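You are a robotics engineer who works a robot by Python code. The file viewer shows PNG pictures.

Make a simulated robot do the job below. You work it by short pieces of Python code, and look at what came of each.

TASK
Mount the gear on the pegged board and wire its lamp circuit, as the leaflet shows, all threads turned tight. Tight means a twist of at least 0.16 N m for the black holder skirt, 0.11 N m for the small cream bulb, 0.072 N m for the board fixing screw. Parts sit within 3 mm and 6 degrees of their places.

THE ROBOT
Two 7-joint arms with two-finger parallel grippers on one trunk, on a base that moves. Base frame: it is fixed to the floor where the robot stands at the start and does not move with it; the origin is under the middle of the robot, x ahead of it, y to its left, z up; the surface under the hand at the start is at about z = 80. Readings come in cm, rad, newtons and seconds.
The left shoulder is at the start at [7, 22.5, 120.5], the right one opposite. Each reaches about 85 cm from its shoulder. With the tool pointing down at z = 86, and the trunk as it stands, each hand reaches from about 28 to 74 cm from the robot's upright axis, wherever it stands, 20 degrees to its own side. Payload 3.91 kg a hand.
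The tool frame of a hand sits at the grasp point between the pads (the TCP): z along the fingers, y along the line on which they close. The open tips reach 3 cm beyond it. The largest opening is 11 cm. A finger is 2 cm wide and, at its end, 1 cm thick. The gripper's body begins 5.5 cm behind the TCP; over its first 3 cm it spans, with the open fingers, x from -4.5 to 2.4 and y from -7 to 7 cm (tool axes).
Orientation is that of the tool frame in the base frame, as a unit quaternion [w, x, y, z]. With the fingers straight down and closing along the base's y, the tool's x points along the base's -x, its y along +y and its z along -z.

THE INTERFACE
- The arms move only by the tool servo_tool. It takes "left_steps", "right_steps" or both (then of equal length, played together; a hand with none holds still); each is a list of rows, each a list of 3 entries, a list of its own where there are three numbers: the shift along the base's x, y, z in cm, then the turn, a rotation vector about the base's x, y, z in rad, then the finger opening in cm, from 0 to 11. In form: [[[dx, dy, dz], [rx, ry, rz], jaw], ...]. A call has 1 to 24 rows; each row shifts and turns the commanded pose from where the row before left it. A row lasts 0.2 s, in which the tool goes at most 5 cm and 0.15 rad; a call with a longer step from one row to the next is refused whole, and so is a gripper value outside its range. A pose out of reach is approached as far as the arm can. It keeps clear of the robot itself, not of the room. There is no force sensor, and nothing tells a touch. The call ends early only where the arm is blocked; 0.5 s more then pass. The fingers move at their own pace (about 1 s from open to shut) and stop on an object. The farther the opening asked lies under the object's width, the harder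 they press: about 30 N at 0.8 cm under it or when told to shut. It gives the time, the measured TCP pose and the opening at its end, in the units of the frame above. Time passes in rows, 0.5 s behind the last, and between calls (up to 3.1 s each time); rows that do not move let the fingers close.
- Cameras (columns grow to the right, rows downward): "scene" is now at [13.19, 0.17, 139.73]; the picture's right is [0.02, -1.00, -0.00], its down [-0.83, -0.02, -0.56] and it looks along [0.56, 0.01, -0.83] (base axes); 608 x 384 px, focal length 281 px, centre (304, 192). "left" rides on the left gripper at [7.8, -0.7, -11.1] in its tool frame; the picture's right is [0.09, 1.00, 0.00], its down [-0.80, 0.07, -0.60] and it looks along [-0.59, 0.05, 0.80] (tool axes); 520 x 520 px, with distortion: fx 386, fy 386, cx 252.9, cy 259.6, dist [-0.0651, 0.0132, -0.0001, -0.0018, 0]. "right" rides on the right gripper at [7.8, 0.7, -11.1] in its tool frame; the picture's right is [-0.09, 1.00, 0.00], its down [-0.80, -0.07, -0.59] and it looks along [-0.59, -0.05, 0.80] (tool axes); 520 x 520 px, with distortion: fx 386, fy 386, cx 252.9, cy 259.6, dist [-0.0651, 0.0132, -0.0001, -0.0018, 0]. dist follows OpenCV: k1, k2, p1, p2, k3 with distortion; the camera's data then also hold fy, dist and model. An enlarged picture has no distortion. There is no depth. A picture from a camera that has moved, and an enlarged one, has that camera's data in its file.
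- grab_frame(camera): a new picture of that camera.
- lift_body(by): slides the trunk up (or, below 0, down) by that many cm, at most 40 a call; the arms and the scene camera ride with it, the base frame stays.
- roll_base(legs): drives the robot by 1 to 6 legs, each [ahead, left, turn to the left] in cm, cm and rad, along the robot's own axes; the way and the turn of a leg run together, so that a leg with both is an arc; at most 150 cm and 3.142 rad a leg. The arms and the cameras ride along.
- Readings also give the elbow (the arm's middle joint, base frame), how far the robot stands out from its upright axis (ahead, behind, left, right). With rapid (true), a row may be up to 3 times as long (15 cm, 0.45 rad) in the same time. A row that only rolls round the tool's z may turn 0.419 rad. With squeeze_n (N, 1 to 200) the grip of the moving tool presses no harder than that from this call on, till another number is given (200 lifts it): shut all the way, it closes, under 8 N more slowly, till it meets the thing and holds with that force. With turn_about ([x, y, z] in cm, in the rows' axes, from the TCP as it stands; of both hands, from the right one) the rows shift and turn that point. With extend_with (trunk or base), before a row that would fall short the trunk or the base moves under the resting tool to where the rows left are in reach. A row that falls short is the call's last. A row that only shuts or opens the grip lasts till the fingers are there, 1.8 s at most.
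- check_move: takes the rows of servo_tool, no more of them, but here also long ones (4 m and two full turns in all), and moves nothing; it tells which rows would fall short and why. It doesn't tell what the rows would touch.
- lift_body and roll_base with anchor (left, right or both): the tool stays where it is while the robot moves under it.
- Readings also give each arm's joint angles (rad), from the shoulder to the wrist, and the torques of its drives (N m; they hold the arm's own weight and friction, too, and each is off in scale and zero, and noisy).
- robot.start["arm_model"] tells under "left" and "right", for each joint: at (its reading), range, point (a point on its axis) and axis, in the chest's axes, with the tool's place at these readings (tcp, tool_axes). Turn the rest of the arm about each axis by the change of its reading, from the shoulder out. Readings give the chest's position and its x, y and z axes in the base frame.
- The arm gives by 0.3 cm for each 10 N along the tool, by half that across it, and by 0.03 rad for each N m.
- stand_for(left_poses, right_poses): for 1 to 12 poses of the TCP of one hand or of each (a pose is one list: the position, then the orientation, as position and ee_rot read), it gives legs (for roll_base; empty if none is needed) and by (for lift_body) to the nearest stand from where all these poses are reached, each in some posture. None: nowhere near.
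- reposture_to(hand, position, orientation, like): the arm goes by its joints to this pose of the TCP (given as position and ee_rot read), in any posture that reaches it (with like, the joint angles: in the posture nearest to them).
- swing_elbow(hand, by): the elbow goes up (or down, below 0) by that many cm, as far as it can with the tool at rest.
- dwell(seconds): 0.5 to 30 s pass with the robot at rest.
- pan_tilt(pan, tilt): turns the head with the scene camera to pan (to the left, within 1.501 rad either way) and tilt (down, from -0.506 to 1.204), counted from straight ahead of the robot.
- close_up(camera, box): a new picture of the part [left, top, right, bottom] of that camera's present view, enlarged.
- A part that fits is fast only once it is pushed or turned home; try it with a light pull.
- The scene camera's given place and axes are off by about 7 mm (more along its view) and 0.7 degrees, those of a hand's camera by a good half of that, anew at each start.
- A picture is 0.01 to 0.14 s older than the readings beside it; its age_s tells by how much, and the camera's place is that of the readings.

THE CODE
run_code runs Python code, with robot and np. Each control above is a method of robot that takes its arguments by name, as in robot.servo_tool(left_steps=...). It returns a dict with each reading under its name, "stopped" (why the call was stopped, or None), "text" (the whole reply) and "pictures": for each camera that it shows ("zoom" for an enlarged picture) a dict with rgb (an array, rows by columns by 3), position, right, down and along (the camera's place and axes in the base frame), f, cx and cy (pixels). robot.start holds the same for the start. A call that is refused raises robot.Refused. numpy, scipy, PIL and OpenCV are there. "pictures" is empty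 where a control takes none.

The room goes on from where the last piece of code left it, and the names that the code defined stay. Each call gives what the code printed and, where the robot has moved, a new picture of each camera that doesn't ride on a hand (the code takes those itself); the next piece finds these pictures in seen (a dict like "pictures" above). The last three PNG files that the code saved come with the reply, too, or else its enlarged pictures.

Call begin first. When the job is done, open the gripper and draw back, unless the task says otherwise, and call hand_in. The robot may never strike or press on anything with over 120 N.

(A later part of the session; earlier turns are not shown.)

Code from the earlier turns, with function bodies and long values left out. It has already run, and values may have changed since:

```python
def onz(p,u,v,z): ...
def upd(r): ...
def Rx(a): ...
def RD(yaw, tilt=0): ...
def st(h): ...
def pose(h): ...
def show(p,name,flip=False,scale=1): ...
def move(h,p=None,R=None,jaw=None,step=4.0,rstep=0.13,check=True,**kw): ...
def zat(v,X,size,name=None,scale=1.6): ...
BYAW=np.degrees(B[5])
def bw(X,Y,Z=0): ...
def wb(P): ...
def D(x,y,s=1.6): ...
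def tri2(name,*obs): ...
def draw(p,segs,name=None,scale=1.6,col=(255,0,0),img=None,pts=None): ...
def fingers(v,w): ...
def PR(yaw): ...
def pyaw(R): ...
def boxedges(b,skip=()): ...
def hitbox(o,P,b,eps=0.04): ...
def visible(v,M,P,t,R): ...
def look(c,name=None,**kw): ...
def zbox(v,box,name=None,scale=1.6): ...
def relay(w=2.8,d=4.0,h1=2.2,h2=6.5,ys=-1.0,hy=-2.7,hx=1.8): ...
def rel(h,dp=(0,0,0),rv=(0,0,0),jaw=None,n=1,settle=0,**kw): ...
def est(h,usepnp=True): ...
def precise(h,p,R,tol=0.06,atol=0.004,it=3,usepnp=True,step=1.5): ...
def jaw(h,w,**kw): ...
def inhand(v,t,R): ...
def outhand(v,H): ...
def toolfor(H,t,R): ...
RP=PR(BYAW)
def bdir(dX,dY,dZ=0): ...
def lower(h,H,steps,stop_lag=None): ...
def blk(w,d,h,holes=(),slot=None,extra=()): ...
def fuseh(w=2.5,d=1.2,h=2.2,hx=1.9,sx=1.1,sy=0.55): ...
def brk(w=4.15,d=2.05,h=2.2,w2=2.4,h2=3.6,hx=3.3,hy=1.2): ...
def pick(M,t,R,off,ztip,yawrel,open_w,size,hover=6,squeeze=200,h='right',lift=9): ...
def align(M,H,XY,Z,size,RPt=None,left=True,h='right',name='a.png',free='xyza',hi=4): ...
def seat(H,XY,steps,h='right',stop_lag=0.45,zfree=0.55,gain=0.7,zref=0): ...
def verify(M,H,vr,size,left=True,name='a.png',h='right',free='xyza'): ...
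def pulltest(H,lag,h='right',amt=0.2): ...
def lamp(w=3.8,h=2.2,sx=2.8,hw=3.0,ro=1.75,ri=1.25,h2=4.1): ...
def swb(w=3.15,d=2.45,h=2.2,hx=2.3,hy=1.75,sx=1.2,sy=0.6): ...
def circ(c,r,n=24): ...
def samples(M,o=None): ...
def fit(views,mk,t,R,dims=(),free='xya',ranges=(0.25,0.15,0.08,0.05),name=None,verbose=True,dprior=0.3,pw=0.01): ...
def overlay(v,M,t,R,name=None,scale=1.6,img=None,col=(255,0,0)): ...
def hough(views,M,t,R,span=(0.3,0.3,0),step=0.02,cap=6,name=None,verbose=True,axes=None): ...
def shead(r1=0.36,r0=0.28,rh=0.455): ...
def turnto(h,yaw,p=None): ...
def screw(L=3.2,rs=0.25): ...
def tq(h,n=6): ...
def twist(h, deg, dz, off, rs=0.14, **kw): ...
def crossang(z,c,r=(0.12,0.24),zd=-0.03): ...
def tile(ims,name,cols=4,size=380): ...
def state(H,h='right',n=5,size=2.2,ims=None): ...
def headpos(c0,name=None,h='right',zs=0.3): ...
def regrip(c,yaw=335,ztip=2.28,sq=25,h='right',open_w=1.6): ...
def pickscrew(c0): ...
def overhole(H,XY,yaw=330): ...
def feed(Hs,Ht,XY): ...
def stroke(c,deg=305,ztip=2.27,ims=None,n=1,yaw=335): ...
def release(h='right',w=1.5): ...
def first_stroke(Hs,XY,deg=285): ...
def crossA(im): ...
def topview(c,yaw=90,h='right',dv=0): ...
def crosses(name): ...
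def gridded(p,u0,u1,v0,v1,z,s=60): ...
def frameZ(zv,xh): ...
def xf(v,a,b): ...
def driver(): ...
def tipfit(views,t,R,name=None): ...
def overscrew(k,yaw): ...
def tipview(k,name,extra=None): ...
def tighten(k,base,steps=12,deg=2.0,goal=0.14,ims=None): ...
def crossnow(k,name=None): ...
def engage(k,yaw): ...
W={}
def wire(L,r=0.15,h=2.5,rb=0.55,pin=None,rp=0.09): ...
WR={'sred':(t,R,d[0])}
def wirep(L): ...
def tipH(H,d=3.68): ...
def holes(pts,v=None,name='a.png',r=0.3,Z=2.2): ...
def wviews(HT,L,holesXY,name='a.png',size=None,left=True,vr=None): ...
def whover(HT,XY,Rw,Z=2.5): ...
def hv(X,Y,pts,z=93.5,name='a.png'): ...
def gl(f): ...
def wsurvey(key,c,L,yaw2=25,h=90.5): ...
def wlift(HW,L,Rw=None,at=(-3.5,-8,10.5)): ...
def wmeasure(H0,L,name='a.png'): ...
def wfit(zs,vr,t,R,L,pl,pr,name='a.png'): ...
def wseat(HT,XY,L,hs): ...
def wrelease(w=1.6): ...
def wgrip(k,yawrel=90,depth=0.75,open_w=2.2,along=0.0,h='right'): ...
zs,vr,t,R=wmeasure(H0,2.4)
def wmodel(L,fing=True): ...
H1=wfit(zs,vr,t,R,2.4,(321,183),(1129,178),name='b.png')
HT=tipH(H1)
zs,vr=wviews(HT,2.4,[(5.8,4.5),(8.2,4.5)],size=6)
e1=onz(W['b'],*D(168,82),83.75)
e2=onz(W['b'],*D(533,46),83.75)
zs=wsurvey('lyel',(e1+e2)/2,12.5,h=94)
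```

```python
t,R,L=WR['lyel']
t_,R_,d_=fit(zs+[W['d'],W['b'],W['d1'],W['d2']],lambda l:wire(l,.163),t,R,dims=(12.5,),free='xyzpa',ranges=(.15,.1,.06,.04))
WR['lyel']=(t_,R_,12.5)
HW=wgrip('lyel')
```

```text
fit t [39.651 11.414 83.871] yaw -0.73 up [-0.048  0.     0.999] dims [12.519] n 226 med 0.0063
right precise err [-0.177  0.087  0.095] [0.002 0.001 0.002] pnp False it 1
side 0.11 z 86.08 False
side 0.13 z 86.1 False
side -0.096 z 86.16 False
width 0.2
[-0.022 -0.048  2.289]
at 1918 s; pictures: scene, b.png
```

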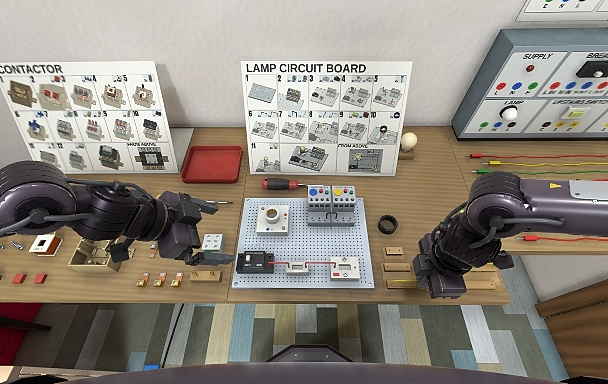

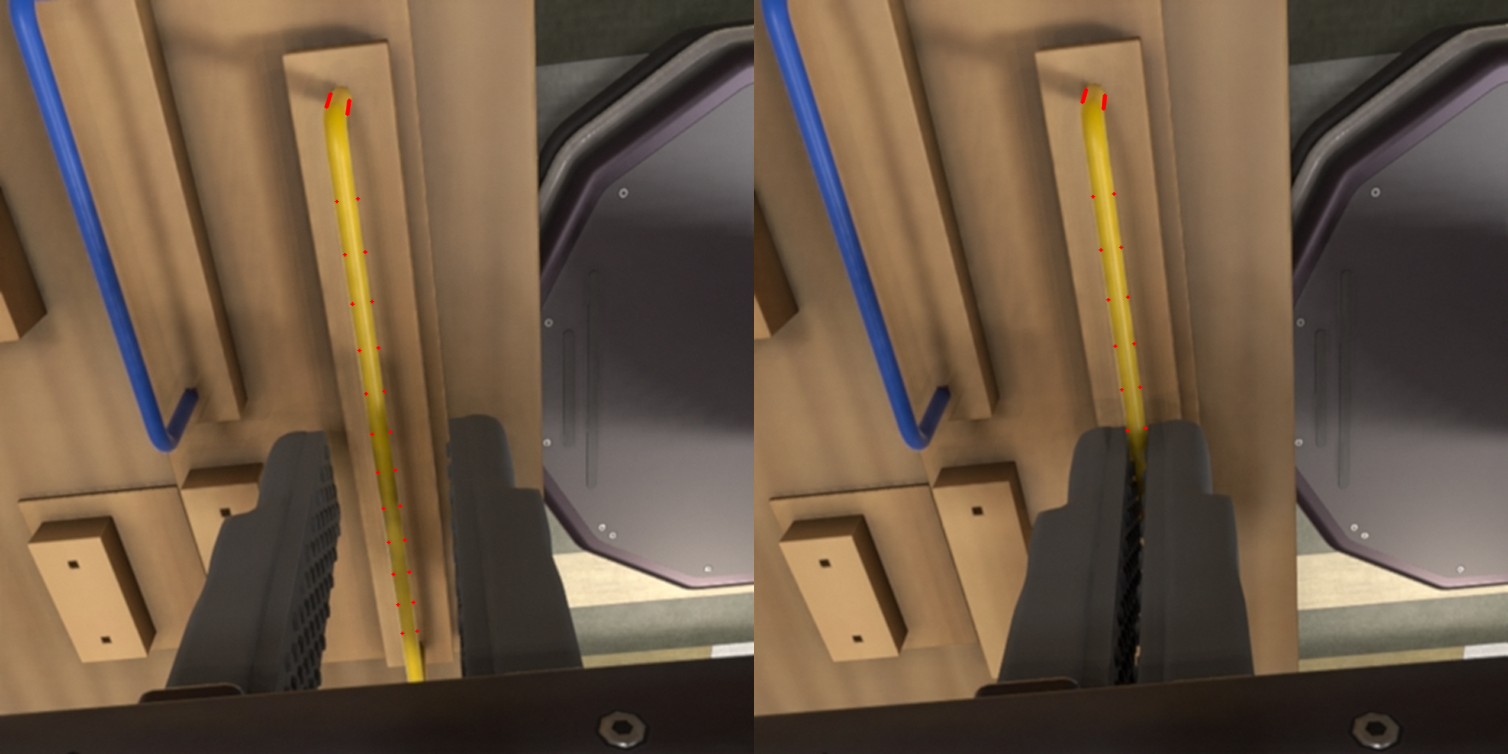

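```python
RY=PR(BYAW+90)
def wlift2(HW,at):
    rel('right',[0,0,1.5],n=6,settle=1); rel('right',[0,0,8],n=3,settle=1)
    H0=(np.array([HW[0][0],0,HW[0][2]]),np.diag([1.,-1,-1]))
    turnto('right',179.3,[45,17,97])
    p,R=toolfor(H0,bw(*at),RY); move('right',[p[0],p[1],97],R,step=4); move('right',p,R,step=2); upd(robot.dwell(seconds=0.5)); return H0
move('left',[47,54,96],RD(-86,34),jaw=11)
H0=wlift2(HW,(9,-2.5,10)); st('right'); zs,vr,t,R=wmeasure(H0,12.5)
show(np.hstack([overlay(z,wmodel(12.5),t,R,scale=1.45,col=(0,255,0)) for z in zs]),'a.png')
```

```text
right t 1928.3 p [48.4  28.19 93.61] z [-0.003 -0.004 -1.   ] yaw 179.4 w 0.2 q [ 1.72  0.44 -1.99  1.92 -1.2   0.01 -0.12] tq [14.89, 0.72, 7.0, 1.15, 0.13, 0.04, -0.02]
pnp True True
at 1928 s; pictures: scene, a.png
```

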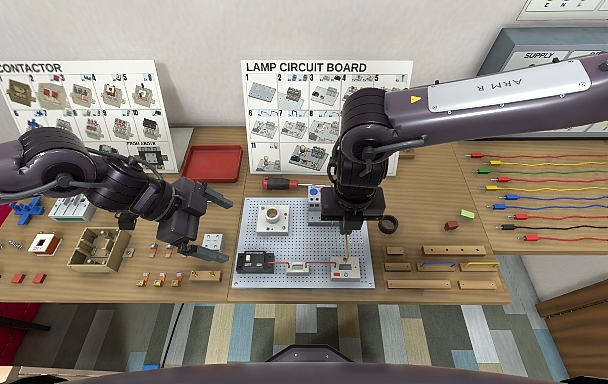

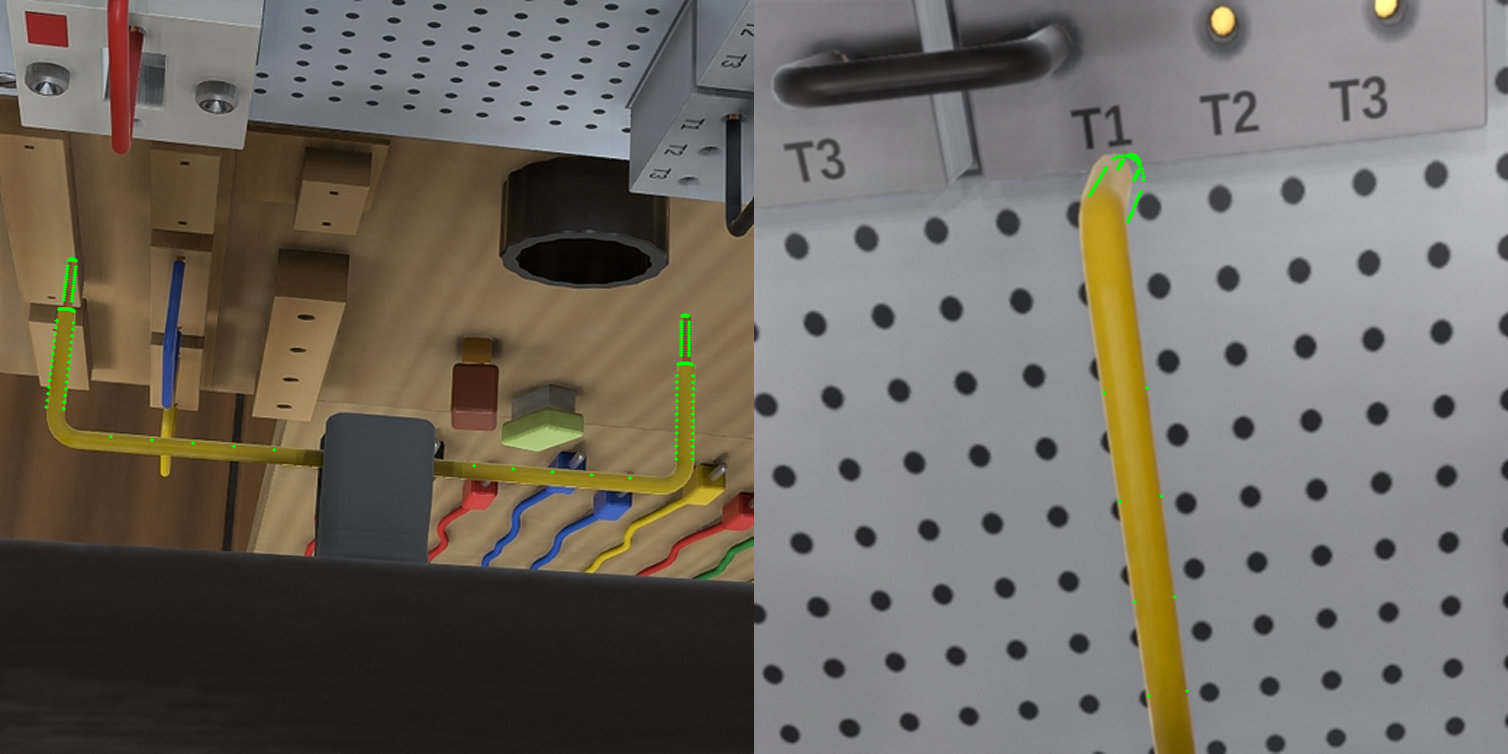

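```python
vl=look('left',verbose=False); vr=look('right',verbose=False); t,R=outhand(vr,H0); L=12.5
zs=[zat(vl,t+R@np.array([s_*L/2*0.85,0,-1.8]),6) for s_ in(-1,1)]+[zat(vr,t+R@np.array([L/2-1,0,-1]),5)]
M_=wmodel(L); M_['cyls']+=[((L/2-3,0,0),(L/2-.55,0,0),.163),((-L/2+3,0,0),(-L/2+.55,0,0),.163)]
t2,R2,_=fit(zs,lambda:M_,t,R@Rx(3),free='xyzrpa',ranges=(.1,.07,.05,.04)); H1=inhand(vr,t2,R2); print(H1)
show(np.hstack([overlay(z,M_,t2,R2,scale=1.2,col=(0,255,0)) for z in zs]),'a.png')
```

```text
fit t [48.429 28.165 91.328] yaw 89.77 up [-0.005 -0.02   1.   ] dims [] n 202 med 0.0053
(array([-0.027,  0.024,  2.331]), array([[ 1.   , -0.007, -0.008],
       [-0.007, -1.   ,  0.024],
       [-0.008, -0.024, -1.   ]]))
at 1928 s; pictures: a.png
```

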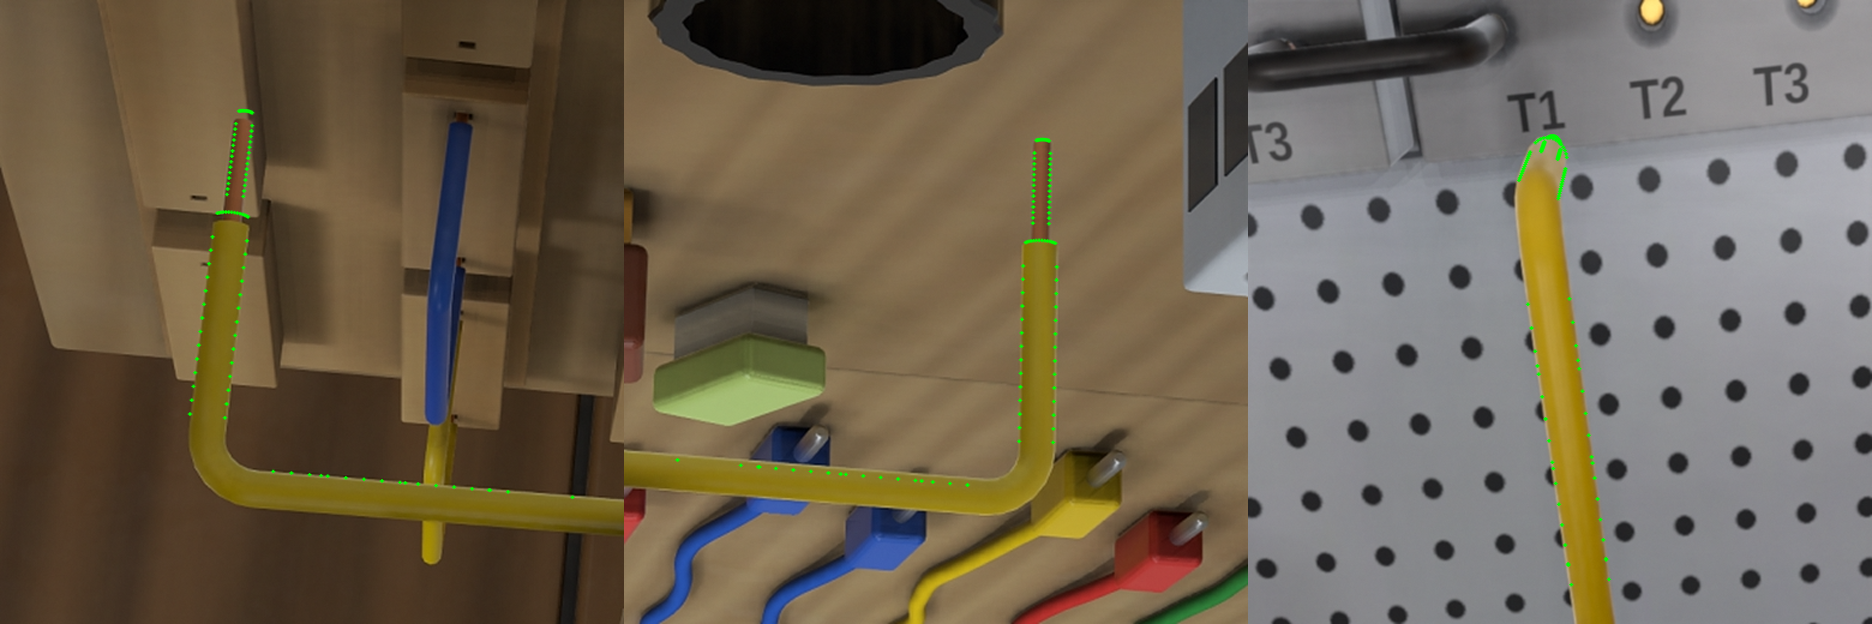

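```python
zsA=zs; vrA=vr
p,R_=toolfor(H0,bw(3,-3,11.5),PR(BYAW+15)); move('right',[pose('right')[0][0],pose('right')[0][1],p[2]],None); move('right',p,R_,step=2)
move('left',[46,60,97],RD(-88,36),jaw=11); upd(robot.dwell(seconds=0.5))
vl=look('left',verbose=False); vr=look('right',verbose=False); t,R=outhand(vr,H0); print(vl['pnp'],vr['pnp'])
zsB=[zat(vl,t+R@np.array([s_*L/2,0,-1.8]),5) for s_ in(-1,1)]+[zat(vr,t+R@np.array([L/2-1,0,-1]),5)]
show(np.hstack([overlay(z,M_,*outhand(vr,H1),scale=1.2,col=(0,255,0)) for z in zsB]),'a.png')
```

```text
True True
(v, a, b)
at 1934 s; pictures: scene, a.png
```

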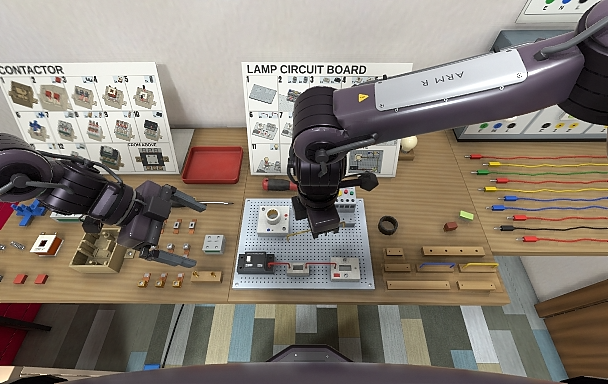

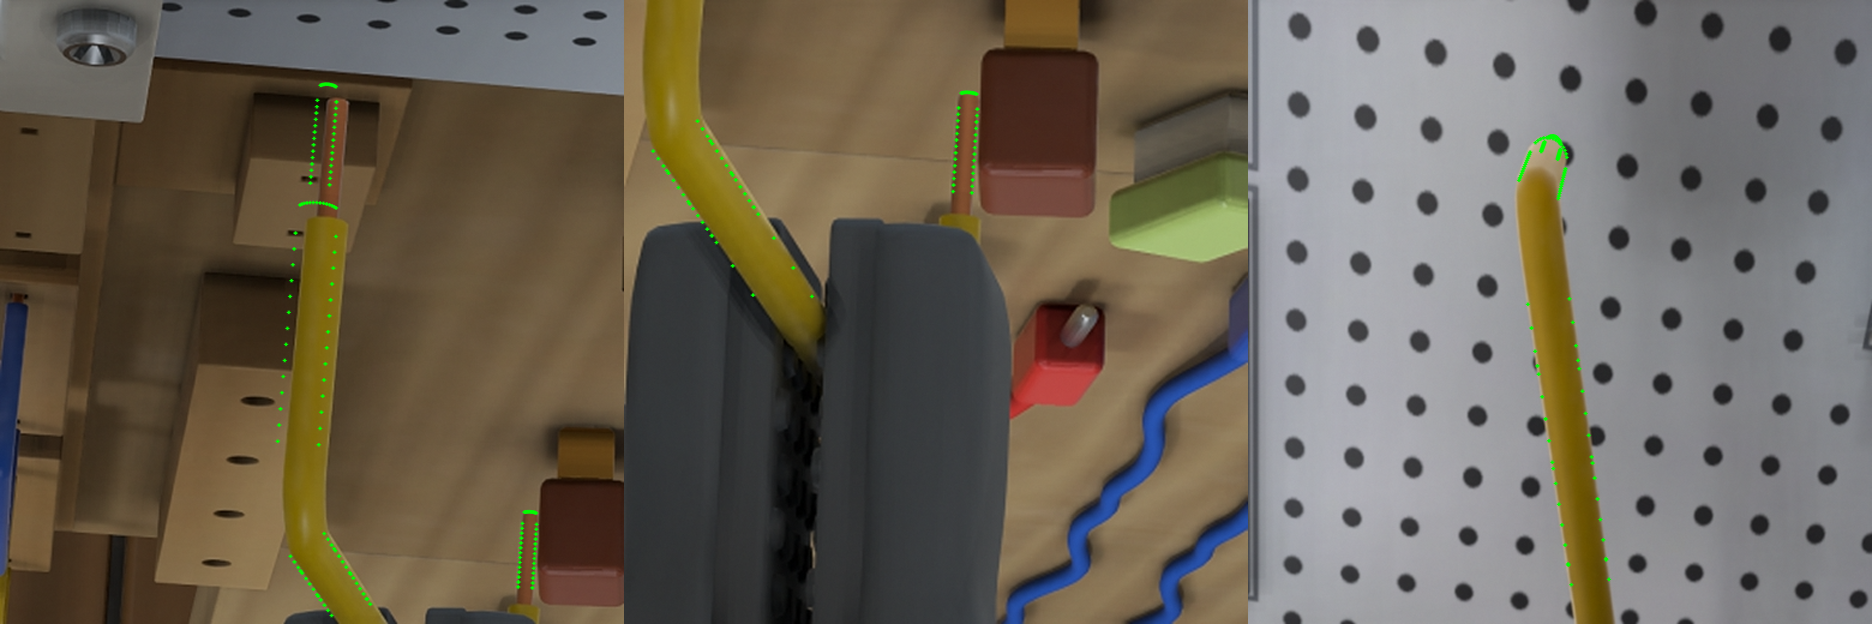

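```python
allz=zsB+[xf(z,vrA,vr) for z in zsA]
Hs=(np.array([-0.03,0.0,2.29]),np.diag([1.,-1,-1])@Rx(1.4)); t,R=outhand(vr,Hs)
t2,R2,_=fit(allz,lambda:M_,t,R,free='xyzrpa',ranges=(.1,.07,.05,.04)); H1=inhand(vr,t2,R2); print(H1)
ims=[overlay(z,M_,t2,R2,scale=1.2,col=(0,255,0)) for z in allz]; show(np.vstack([np.hstack(ims[:3]),np.hstack(ims[3:])]),'a.png')
```

```text
fit t [48.143 34.45  92.738] yaw 14.29 up [-0.033 -0.001  0.999] dims [] n 448 med 0.0063
(array([-0.019,  0.003,  2.307]), array([[ 1.   , -0.001, -0.006],
       [-0.001, -0.999,  0.032],
       [-0.006, -0.032, -0.999]]))
at 1934 s; pictures: a.png
```

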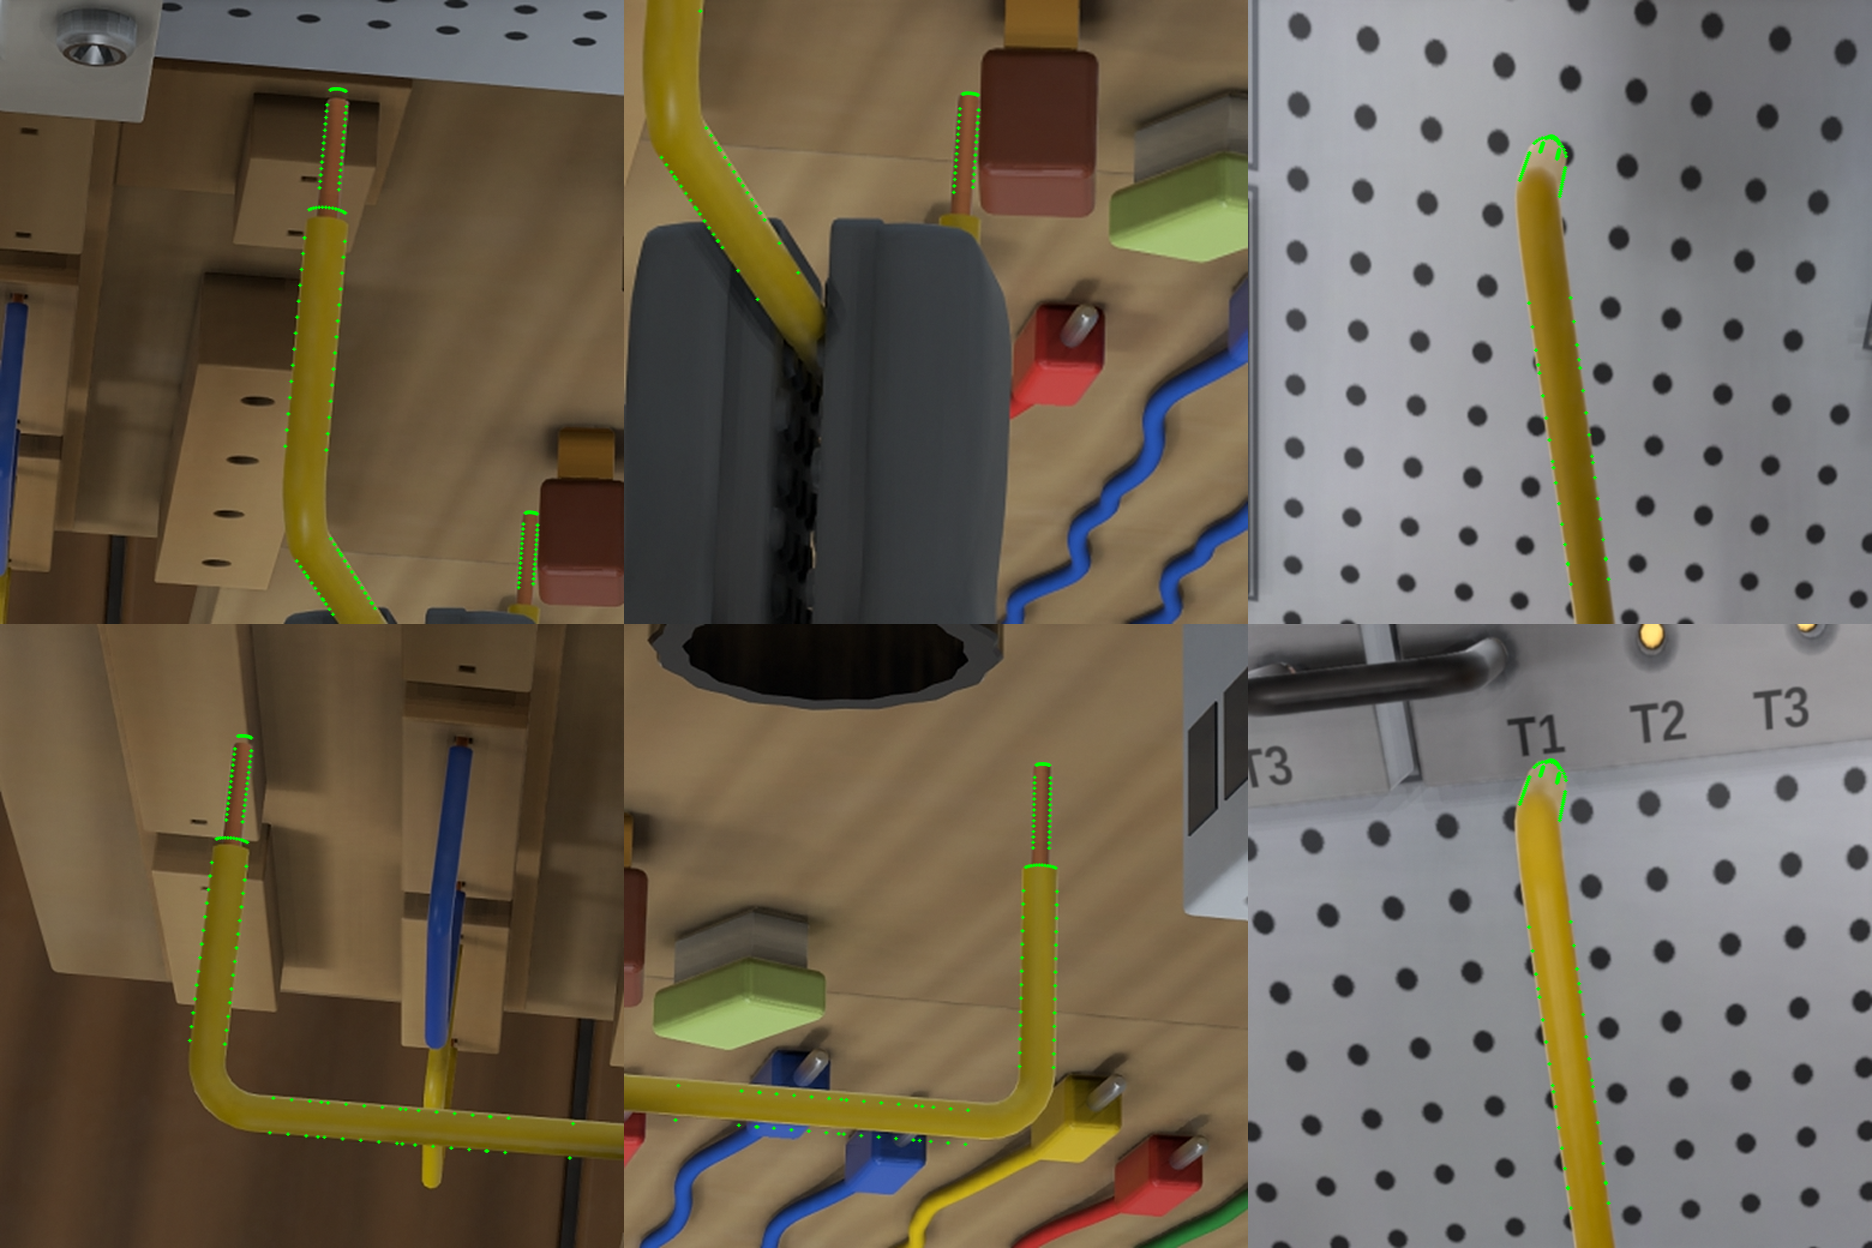

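```python
def wm2(L,hh):
    M=wire(L,.163,h=2.45,pin=(2.75,3.5),rp=0.078); M['arcs']=[((s*L/2,0,z_),r_,1) for s in(-1,1) for z_,r_ in((-hh+1.06,.163),(-hh,.07))]
    M['boxes']=wmodel(L)['boxes']
    if L>8: M['cyls']+=[((L/2-3,0,0),(L/2-.55,0,0),.163),((-L/2+3,0,0),(-L/2+.55,0,0),.163)]
    return M
t,R=outhand(vr,(np.array([-0.02,0.0,2.32]),np.diag([1.,-1,-1])@Rx(1.85)))
t2,R2,d_=fit(allz,lambda hh:wm2(12.5,hh),t,R,dims=(3.62,),free='xyzrpa',ranges=(.07,.05,.04)); H1=inhand(vr,t2,R2); print(H1)
HT=tipH(H1,d_[0])
turnto('right',179.3,[48,30,pose('right')[0][2]]); move('left',[47,52,95.5],RD(-86,33),jaw=11)
v=whover(HT,(11.8,-1.75),RY)
def wviews2(HT,L,hs,hh,name='a.png'):
    vr=look('right',verbose=False); vl=look('left',verbose=False); t,R=outhand(vr,HT); tb_=t+R@np.array([0,0,hh]); P=[bw(x,y,2.2) for x,y in hs]; ims=[]
    for v,c in((vl,P[0]),(vl,P[1]),(vr,P[1])):
        z=zat(v,c+[0,0,.6],4); im=overlay(z,wm2(L,hh),tb_,R,scale=1.2,col=(0,255,0)); ims.append(draw(z,[],scale=1.2,img=im,pts=P,col=(0,0,255)))
    show(np.hstack(ims),name); print('tips',wb(t-R[:,0]*L/2),wb(t+R[:,0]*L/2),'up',R[:2,2],vr['pnp'],vl['pnp'])
HH=d_[0]; wviews2(HT,12.5,[(11.8,-8),(11.8,4.5)],HH)
```

```text
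fit t [48.151 34.436 92.709] yaw 14.28 up [-0.031 -0.006  0.999] dims [3.61] n 507 med 0.0067
(array([-0.004, -0.001,  2.336]), array([[ 1.   , -0.001,  0.   ],
       [-0.001, -1.   ,  0.031],
       [ 0.   , -0.031, -1.   ]]))
right precise err [0.117 0.149 0.053] [-0.008 -0.001  0.005] pnp True it 1
right precise err [ 0.032 -0.009  0.004] [ 0.003 -0.003 -0.003] pnp True it 2
tips [11.83  -8.049  2.516] [11.789  4.451  2.479] up [0.003 0.003] True True
at 1942 s; pictures: scene, a.png
```

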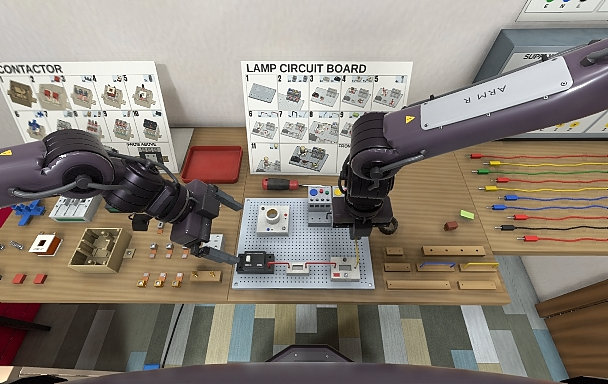

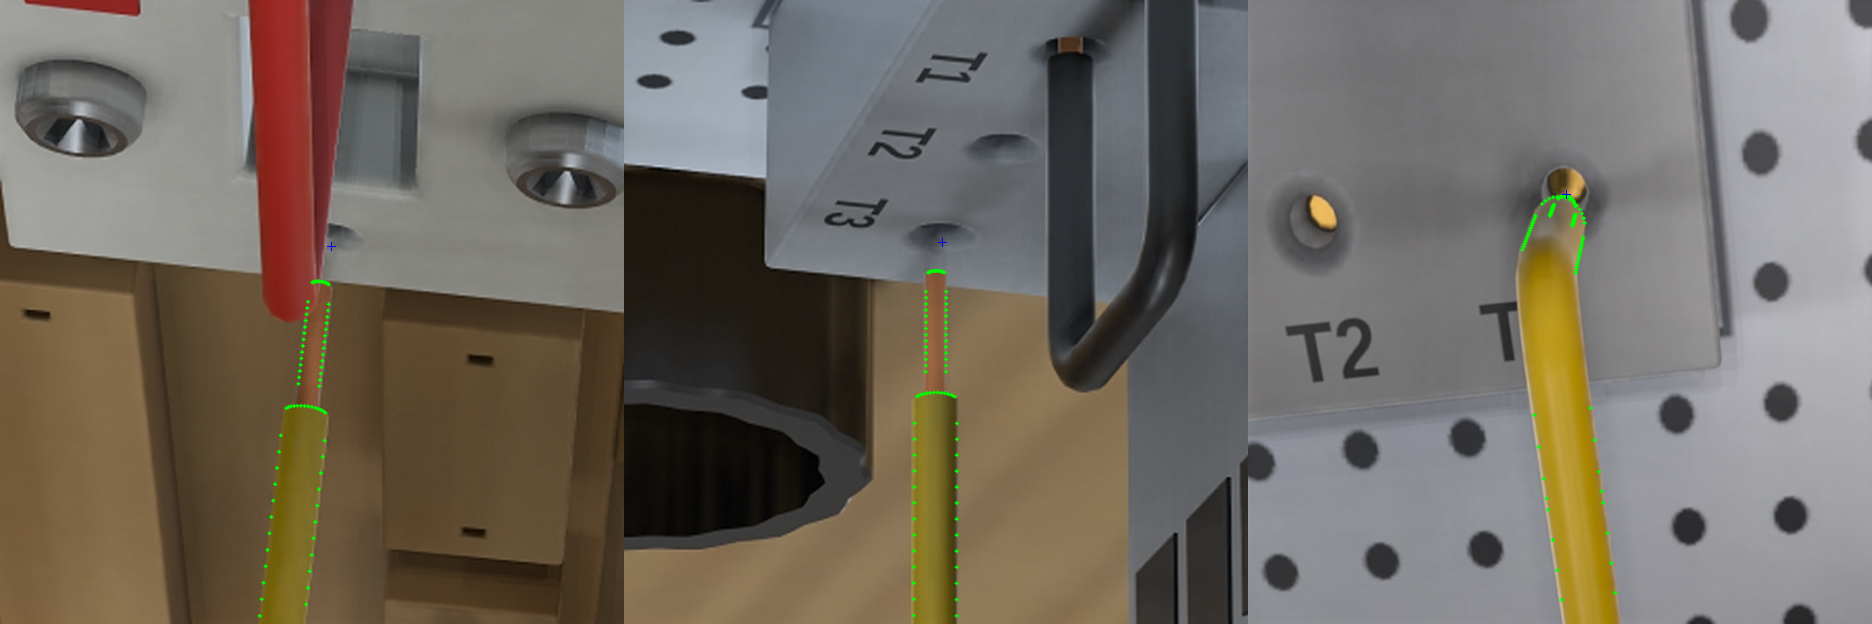

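```python
def wseat2(HT,XY,L,hs,hh):
    v,lag=seat(HT,XY,[0.2,0.2,0.2,0.2,0.2,0.15,0.15,0.1,0.1,0.1,0.1,0.1],gain=0.6,zfree=2.1,stop_lag=0.3)
    z=wb(outhand(v,HT)[0])[2]; d=None
    if z<1.3: d=pulltest(HT,lag,amt=0.15)
    wviews2(HT,L,hs,hh); return z,lag,d
print(wseat2(HT,(11.8,-1.75),12.5,[(11.8,-8),(11.8,4.5)],HH))
```

```text
cmd 2.3 at [11.831 -1.784  2.29 ] yaw 90.2 up [0.003 0.003] lag -0.01 pnp True w 0.2 tq [14.85, 0.49, 5.8, 0.55]
cmd 2.1 at [11.839 -1.78   2.125] yaw 90.2 up [0.003 0.003] lag 0.03 pnp True w 0.2 tq [14.82, 0.62, 5.97, 0.63]
cmd 1.9 at [11.792 -1.761  1.924] yaw 90.19 up [0.003 0.003] lag 0.03 pnp True w 0.2 tq [15.02, 0.45, 6.07, 0.59]
cmd 1.7 at [11.828 -1.772  1.688] yaw 90.2 up [0.003 0.003] lag -0.01 pnp True w 0.2 tq [14.88, 1.05, 6.0, 0.74]
cmd 1.5 at [11.837 -1.763  1.521] yaw 90.15 up [0.003 0.003] lag 0.02 pnp True w 0.2 tq [14.88, 0.79, 5.89, 0.68]
cmd 1.35 at [11.749 -1.762  1.356] yaw 90.19 up [0.003 0.003] lag 0.01 pnp True w 0.2 tq [14.93, 1.0, 6.05, 0.63]
cmd 1.2 at [11.775 -1.749  1.236] yaw 90.19 up [0.003 0.003] lag 0.04 pnp True w 0.2 tq [14.8, 0.86, 5.96, 0.65]
cmd 1.1 at [11.791 -1.745  1.165] yaw 90.19 up [0.003 0.003] lag 0.07 pnp True w 0.2 tq [14.79, 0.46, 5.91, 0.62]
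cmd 1.0 at [11.768 -1.76   1.166] yaw 90.2 up [0.001 0.003] lag 0.17 pnp True w 0.2 tq [13.2, 0.25, 5.17, 0.37]
cmd 0.9 at [11.768 -1.76   1.164] yaw 90.19 up [0.001 0.003] lag 0.27 pnp True w 0.2 tq [12.83, 0.31, 4.83, 0.38]
cmd 0.8 at [11.768 -1.761  1.162] yaw 90.2 up [0.    0.004] lag 0.37 pnp True w 0.2 tq [11.94, 0.03, 4.37, 0.06]
pull: moved 0.012
tips [11.791 -8.009  1.182] [11.747  4.491  1.165] up [0.001 0.003] True True
(np.float64(1.1617954859063813), np.float64(0.36502243922239797), np.float64(0.012291454514652855))
at 1950 s; pictures: scene, a.png
```

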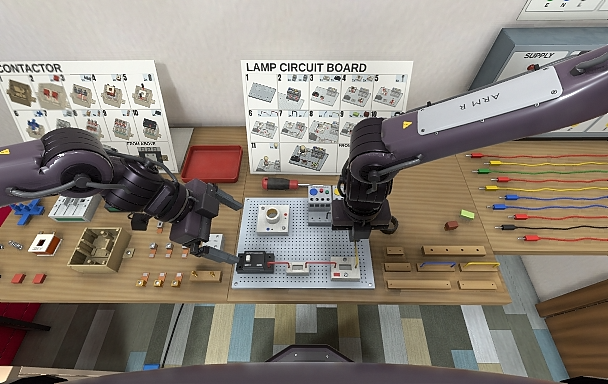

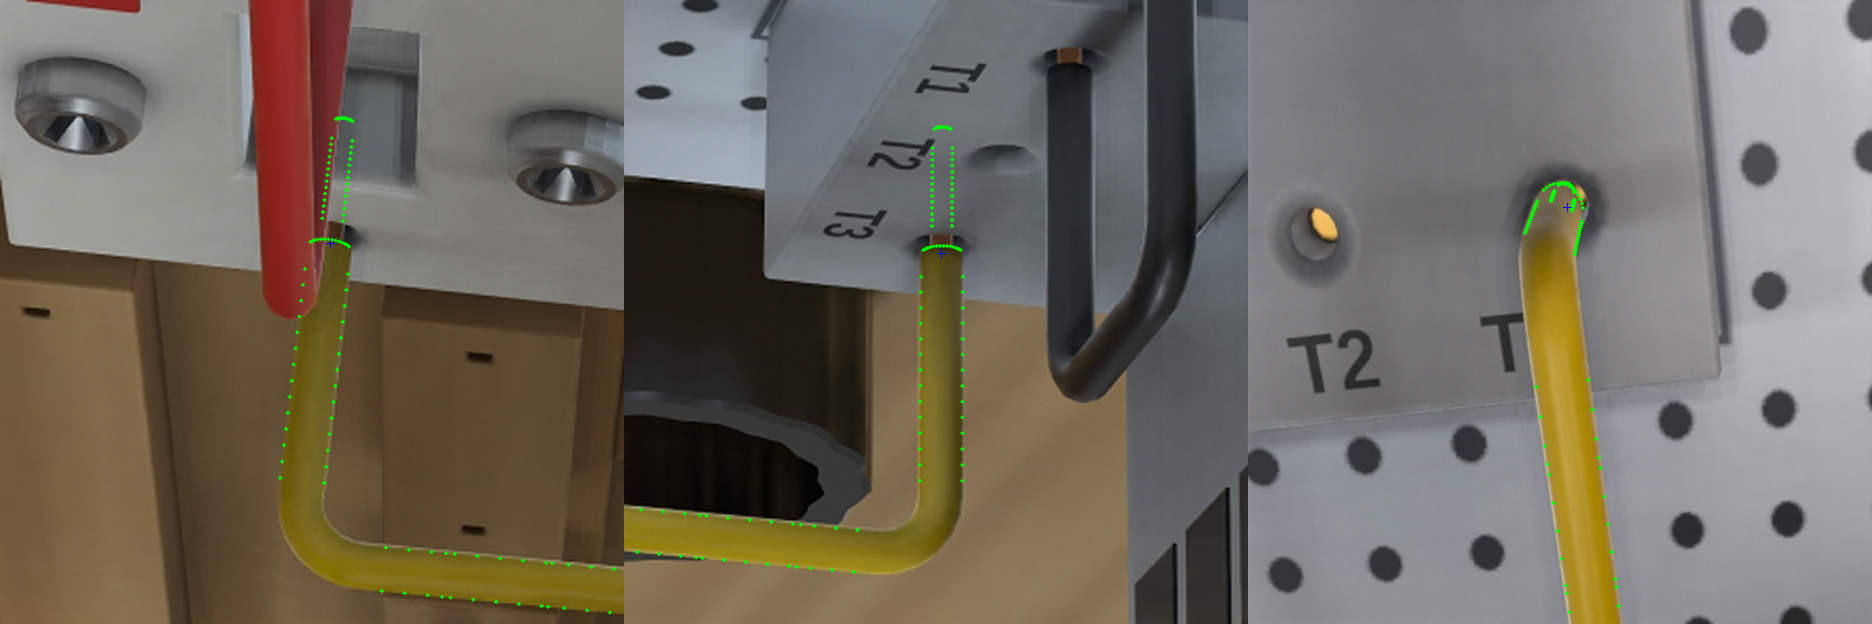

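```python
wrelease(1.6)
move('left',[43,63,97],RD(-70,34),jaw=11)
turnto('right',89.3,[46,14,96])
zs=wsurvey('blue',(43.5,6.5),7.0)
HW=wgrip('blue')
```

```text
width 1.63
right tool [44.295  6.718 90.662] yaw 25.02 z [-0.003 -0.004 -1.   ] w 8.97
right tool [43.449  6.923 90.514] yaw 89.46 z [ 0.001  0.005 -1.   ] w 8.97
hough [43.59   6.567 83.86 ] shift [0.09  0.068 0.   ] score 0.62
fit t [43.554  6.56  83.86 ] yaw -0.86 up [-0.013 -0.     1.   ] dims [6.925] n 89 med 0.003
right precise err [ 0.02  -0.025  0.058] [ 0.003 -0.002  0.003] pnp False it 1
side -0.012 z 86.16 False
width 0.19
[-0.005  0.001  2.303]
at 1968 s; pictures: scene, a.png, b.png
```

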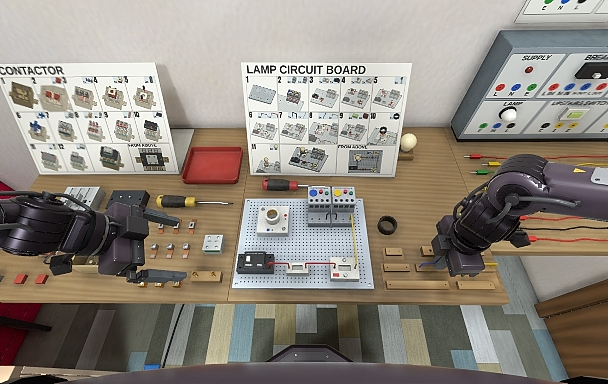

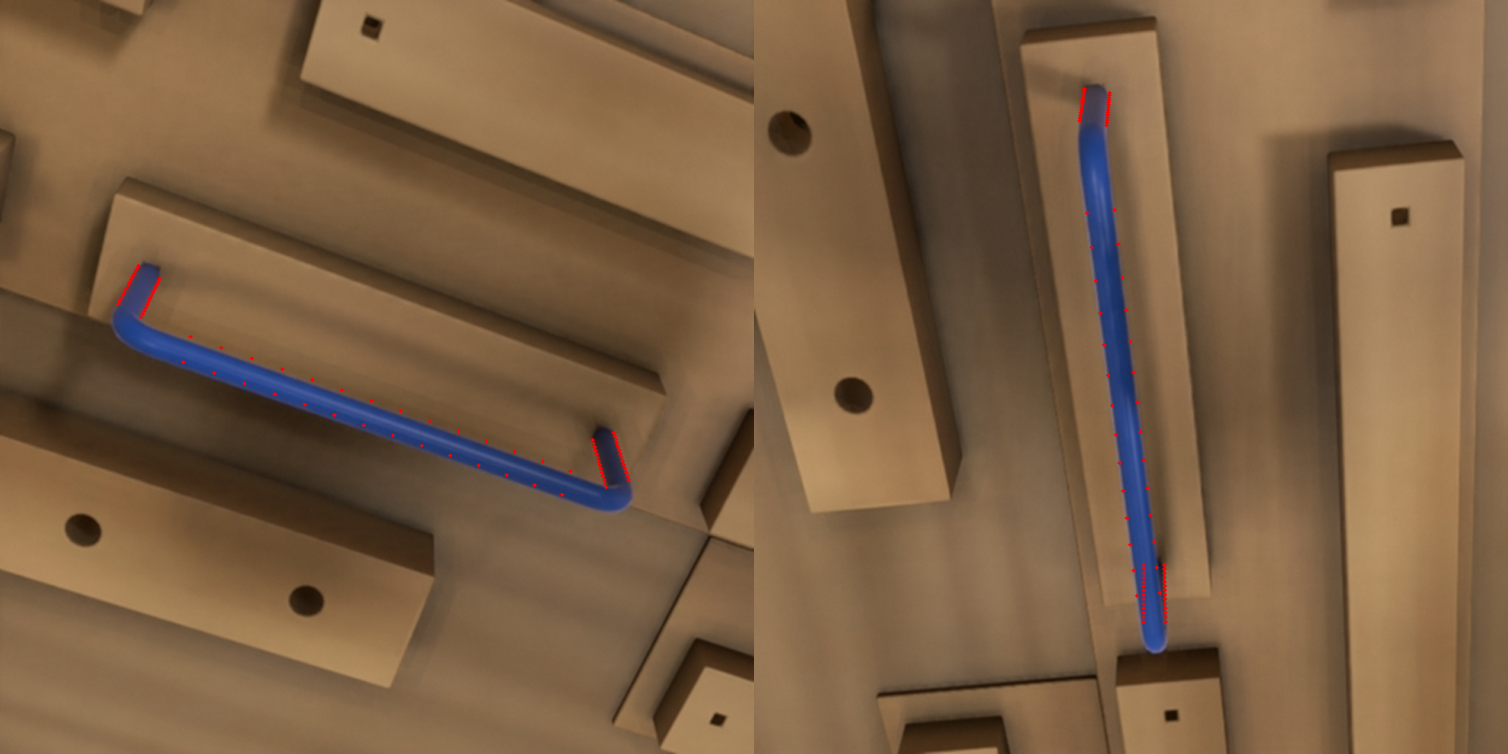

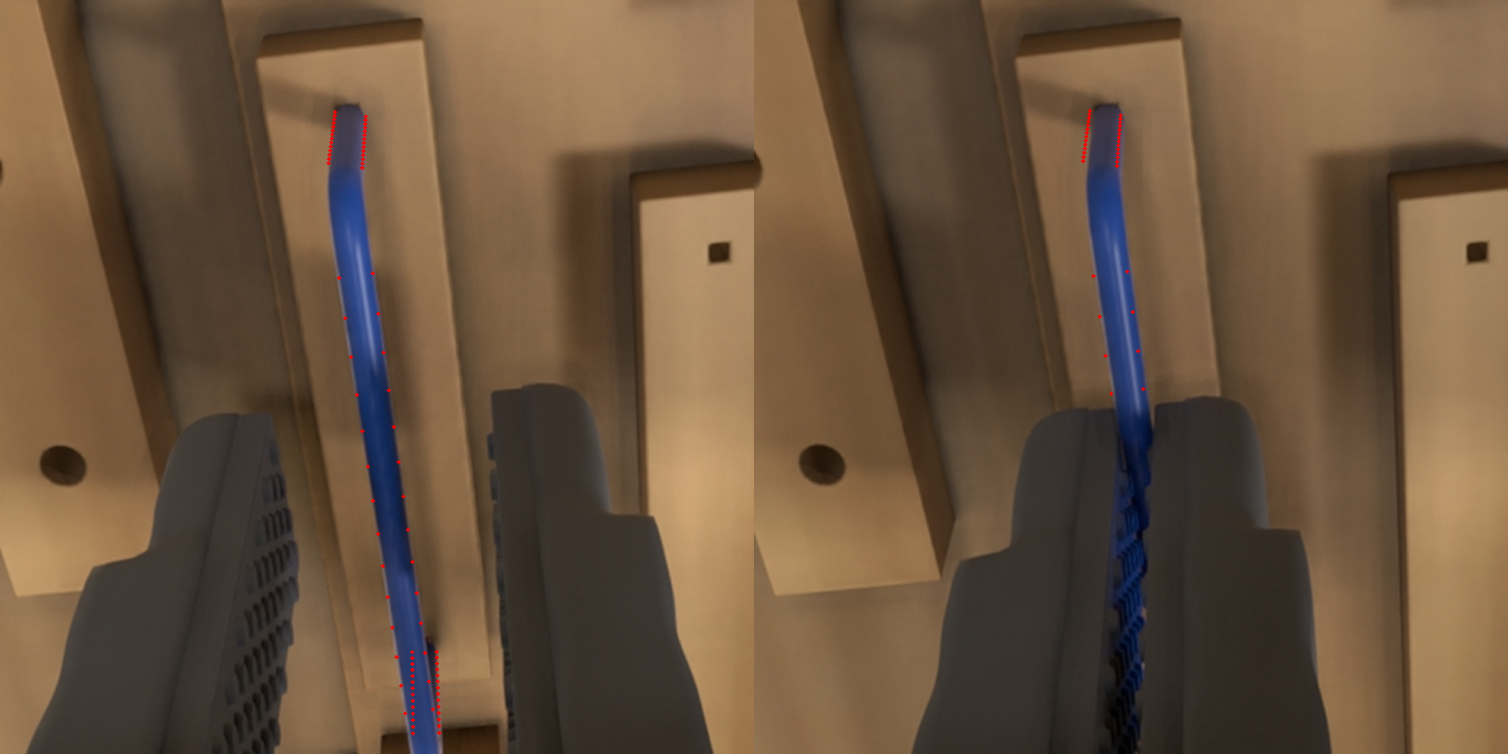

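```python
L=7.0
H0=wlift(HW,L,Rw=PR(BYAW+5),at=(0,-3,10)); 
def wshots(H0,L):
    vl=look('left',verbose=False); vr=look('right',verbose=False); t,R=outhand(vr,H0); print(vl['pnp'],vr['pnp'])
    return [zat(vl,t+R@np.array([s_*L/2*0.85,0,-1.8]),5.5) for s_ in(-1,1)]+[zat(vr,t+R@np.array([L/2-1,0,-1.5]),5)],vr
zsA,vrA=wshots(H0,L)
p,R_=toolfor(H0,bw(0,-2.5,10),RY); move('right',p,R_); upd(robot.dwell(seconds=0.5))
zsB,vr=wshots(H0,L); allz=zsB+[xf(z,vrA,vr) for z in zsA]; t,R=outhand(vr,H0)
ims=[overlay(z,wm2(L,3.6),t,R,scale=1.2,col=(0,255,0)) for z in allz]; show(np.vstack([np.hstack(ims[:3]),np.hstack(ims[3:])]),'a.png')
```

```text
True True
True True
at 1978 s; pictures: scene, a.png
```

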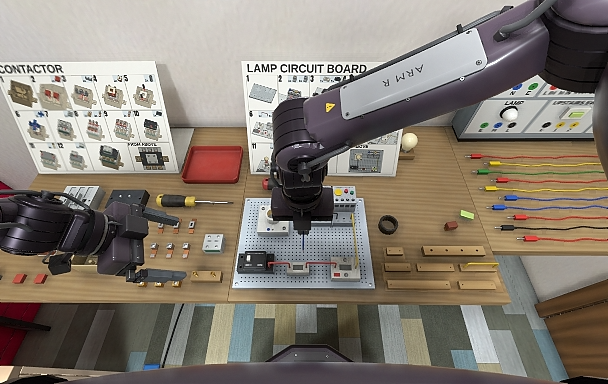

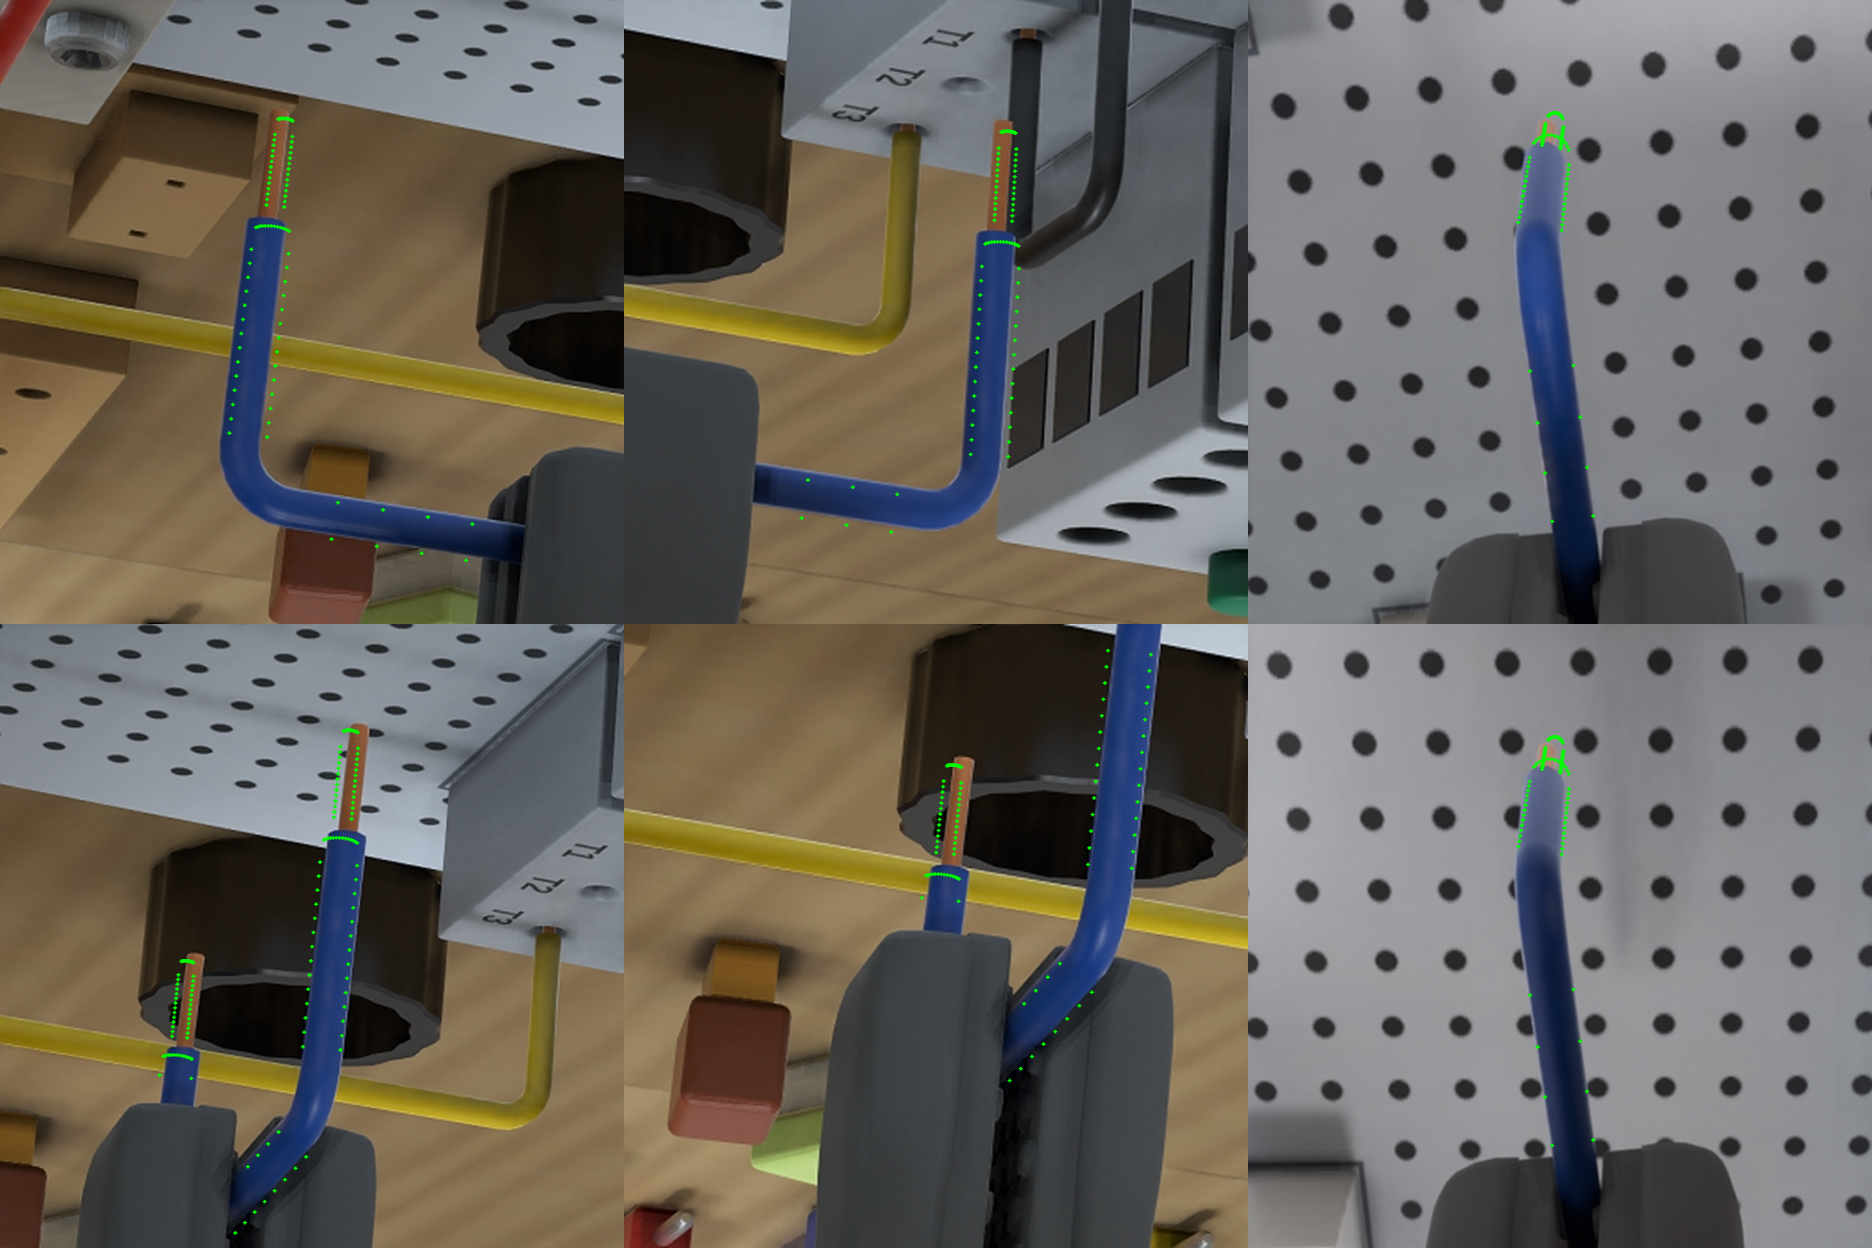

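```python
def wfit2(allz,vr,H0,L,name='b.png'):
    t,R=outhand(vr,H0); t=hough(allz,wm2(L,3.6),t,R,span=(0.16,0.1,0.16),step=0.02,axes=R)
    t2,R2,d_=fit(allz,lambda hh,l:wm2(l,hh),t,R,dims=(3.61,L),free='xyzrpa',ranges=(.1,.07,.05,.04)); H1=inhand(vr,t2,R2); print(H1)
    ims=[overlay(z,wm2(d_[1],d_[0]),t2,R2,scale=1.0,col=(0,255,0)) for z in allz]; show(np.vstack([np.hstack(ims[:3]),np.hstack(ims[3:])]),name)
    return tipH(H1,d_[0]),d_[0]
HT,HH=wfit2(allz,vr,H0,L)
move('left',[45,65,96],RD(-78,32),jaw=11)
v=whover(HT,(-7.59,-2.09),RY); wviews2(HT,L,[(-7.6,-5.6),(-7.6,1.4)],HH)
```

```text
hough [48.579 37.234 91.274] shift [-0.07   0.045 -0.065] score 0.59
fit t [48.581 37.193 91.277] yaw 89.11 up [ 0.004 -0.019  1.   ] dims [3.602 6.993] n 508 med 0.0049
(array([-0.072, -0.004,  2.364]), array([[ 1.   , -0.002,  0.002],
       [-0.002, -1.   ,  0.018],
       [ 0.002, -0.018, -1.   ]]))
right precise err [-0.074  0.035  0.01 ] [ 0.004 -0.001  0.003] pnp True it 1
right precise err [-0.017  0.013 -0.032] [0.003 0.    0.003] pnp True it 1
tips [-7.568 -5.572  2.532] [-7.549  1.428  2.532] up [-0.     0.003] True True
at 1982 s; pictures: scene, b.png, a.png
```

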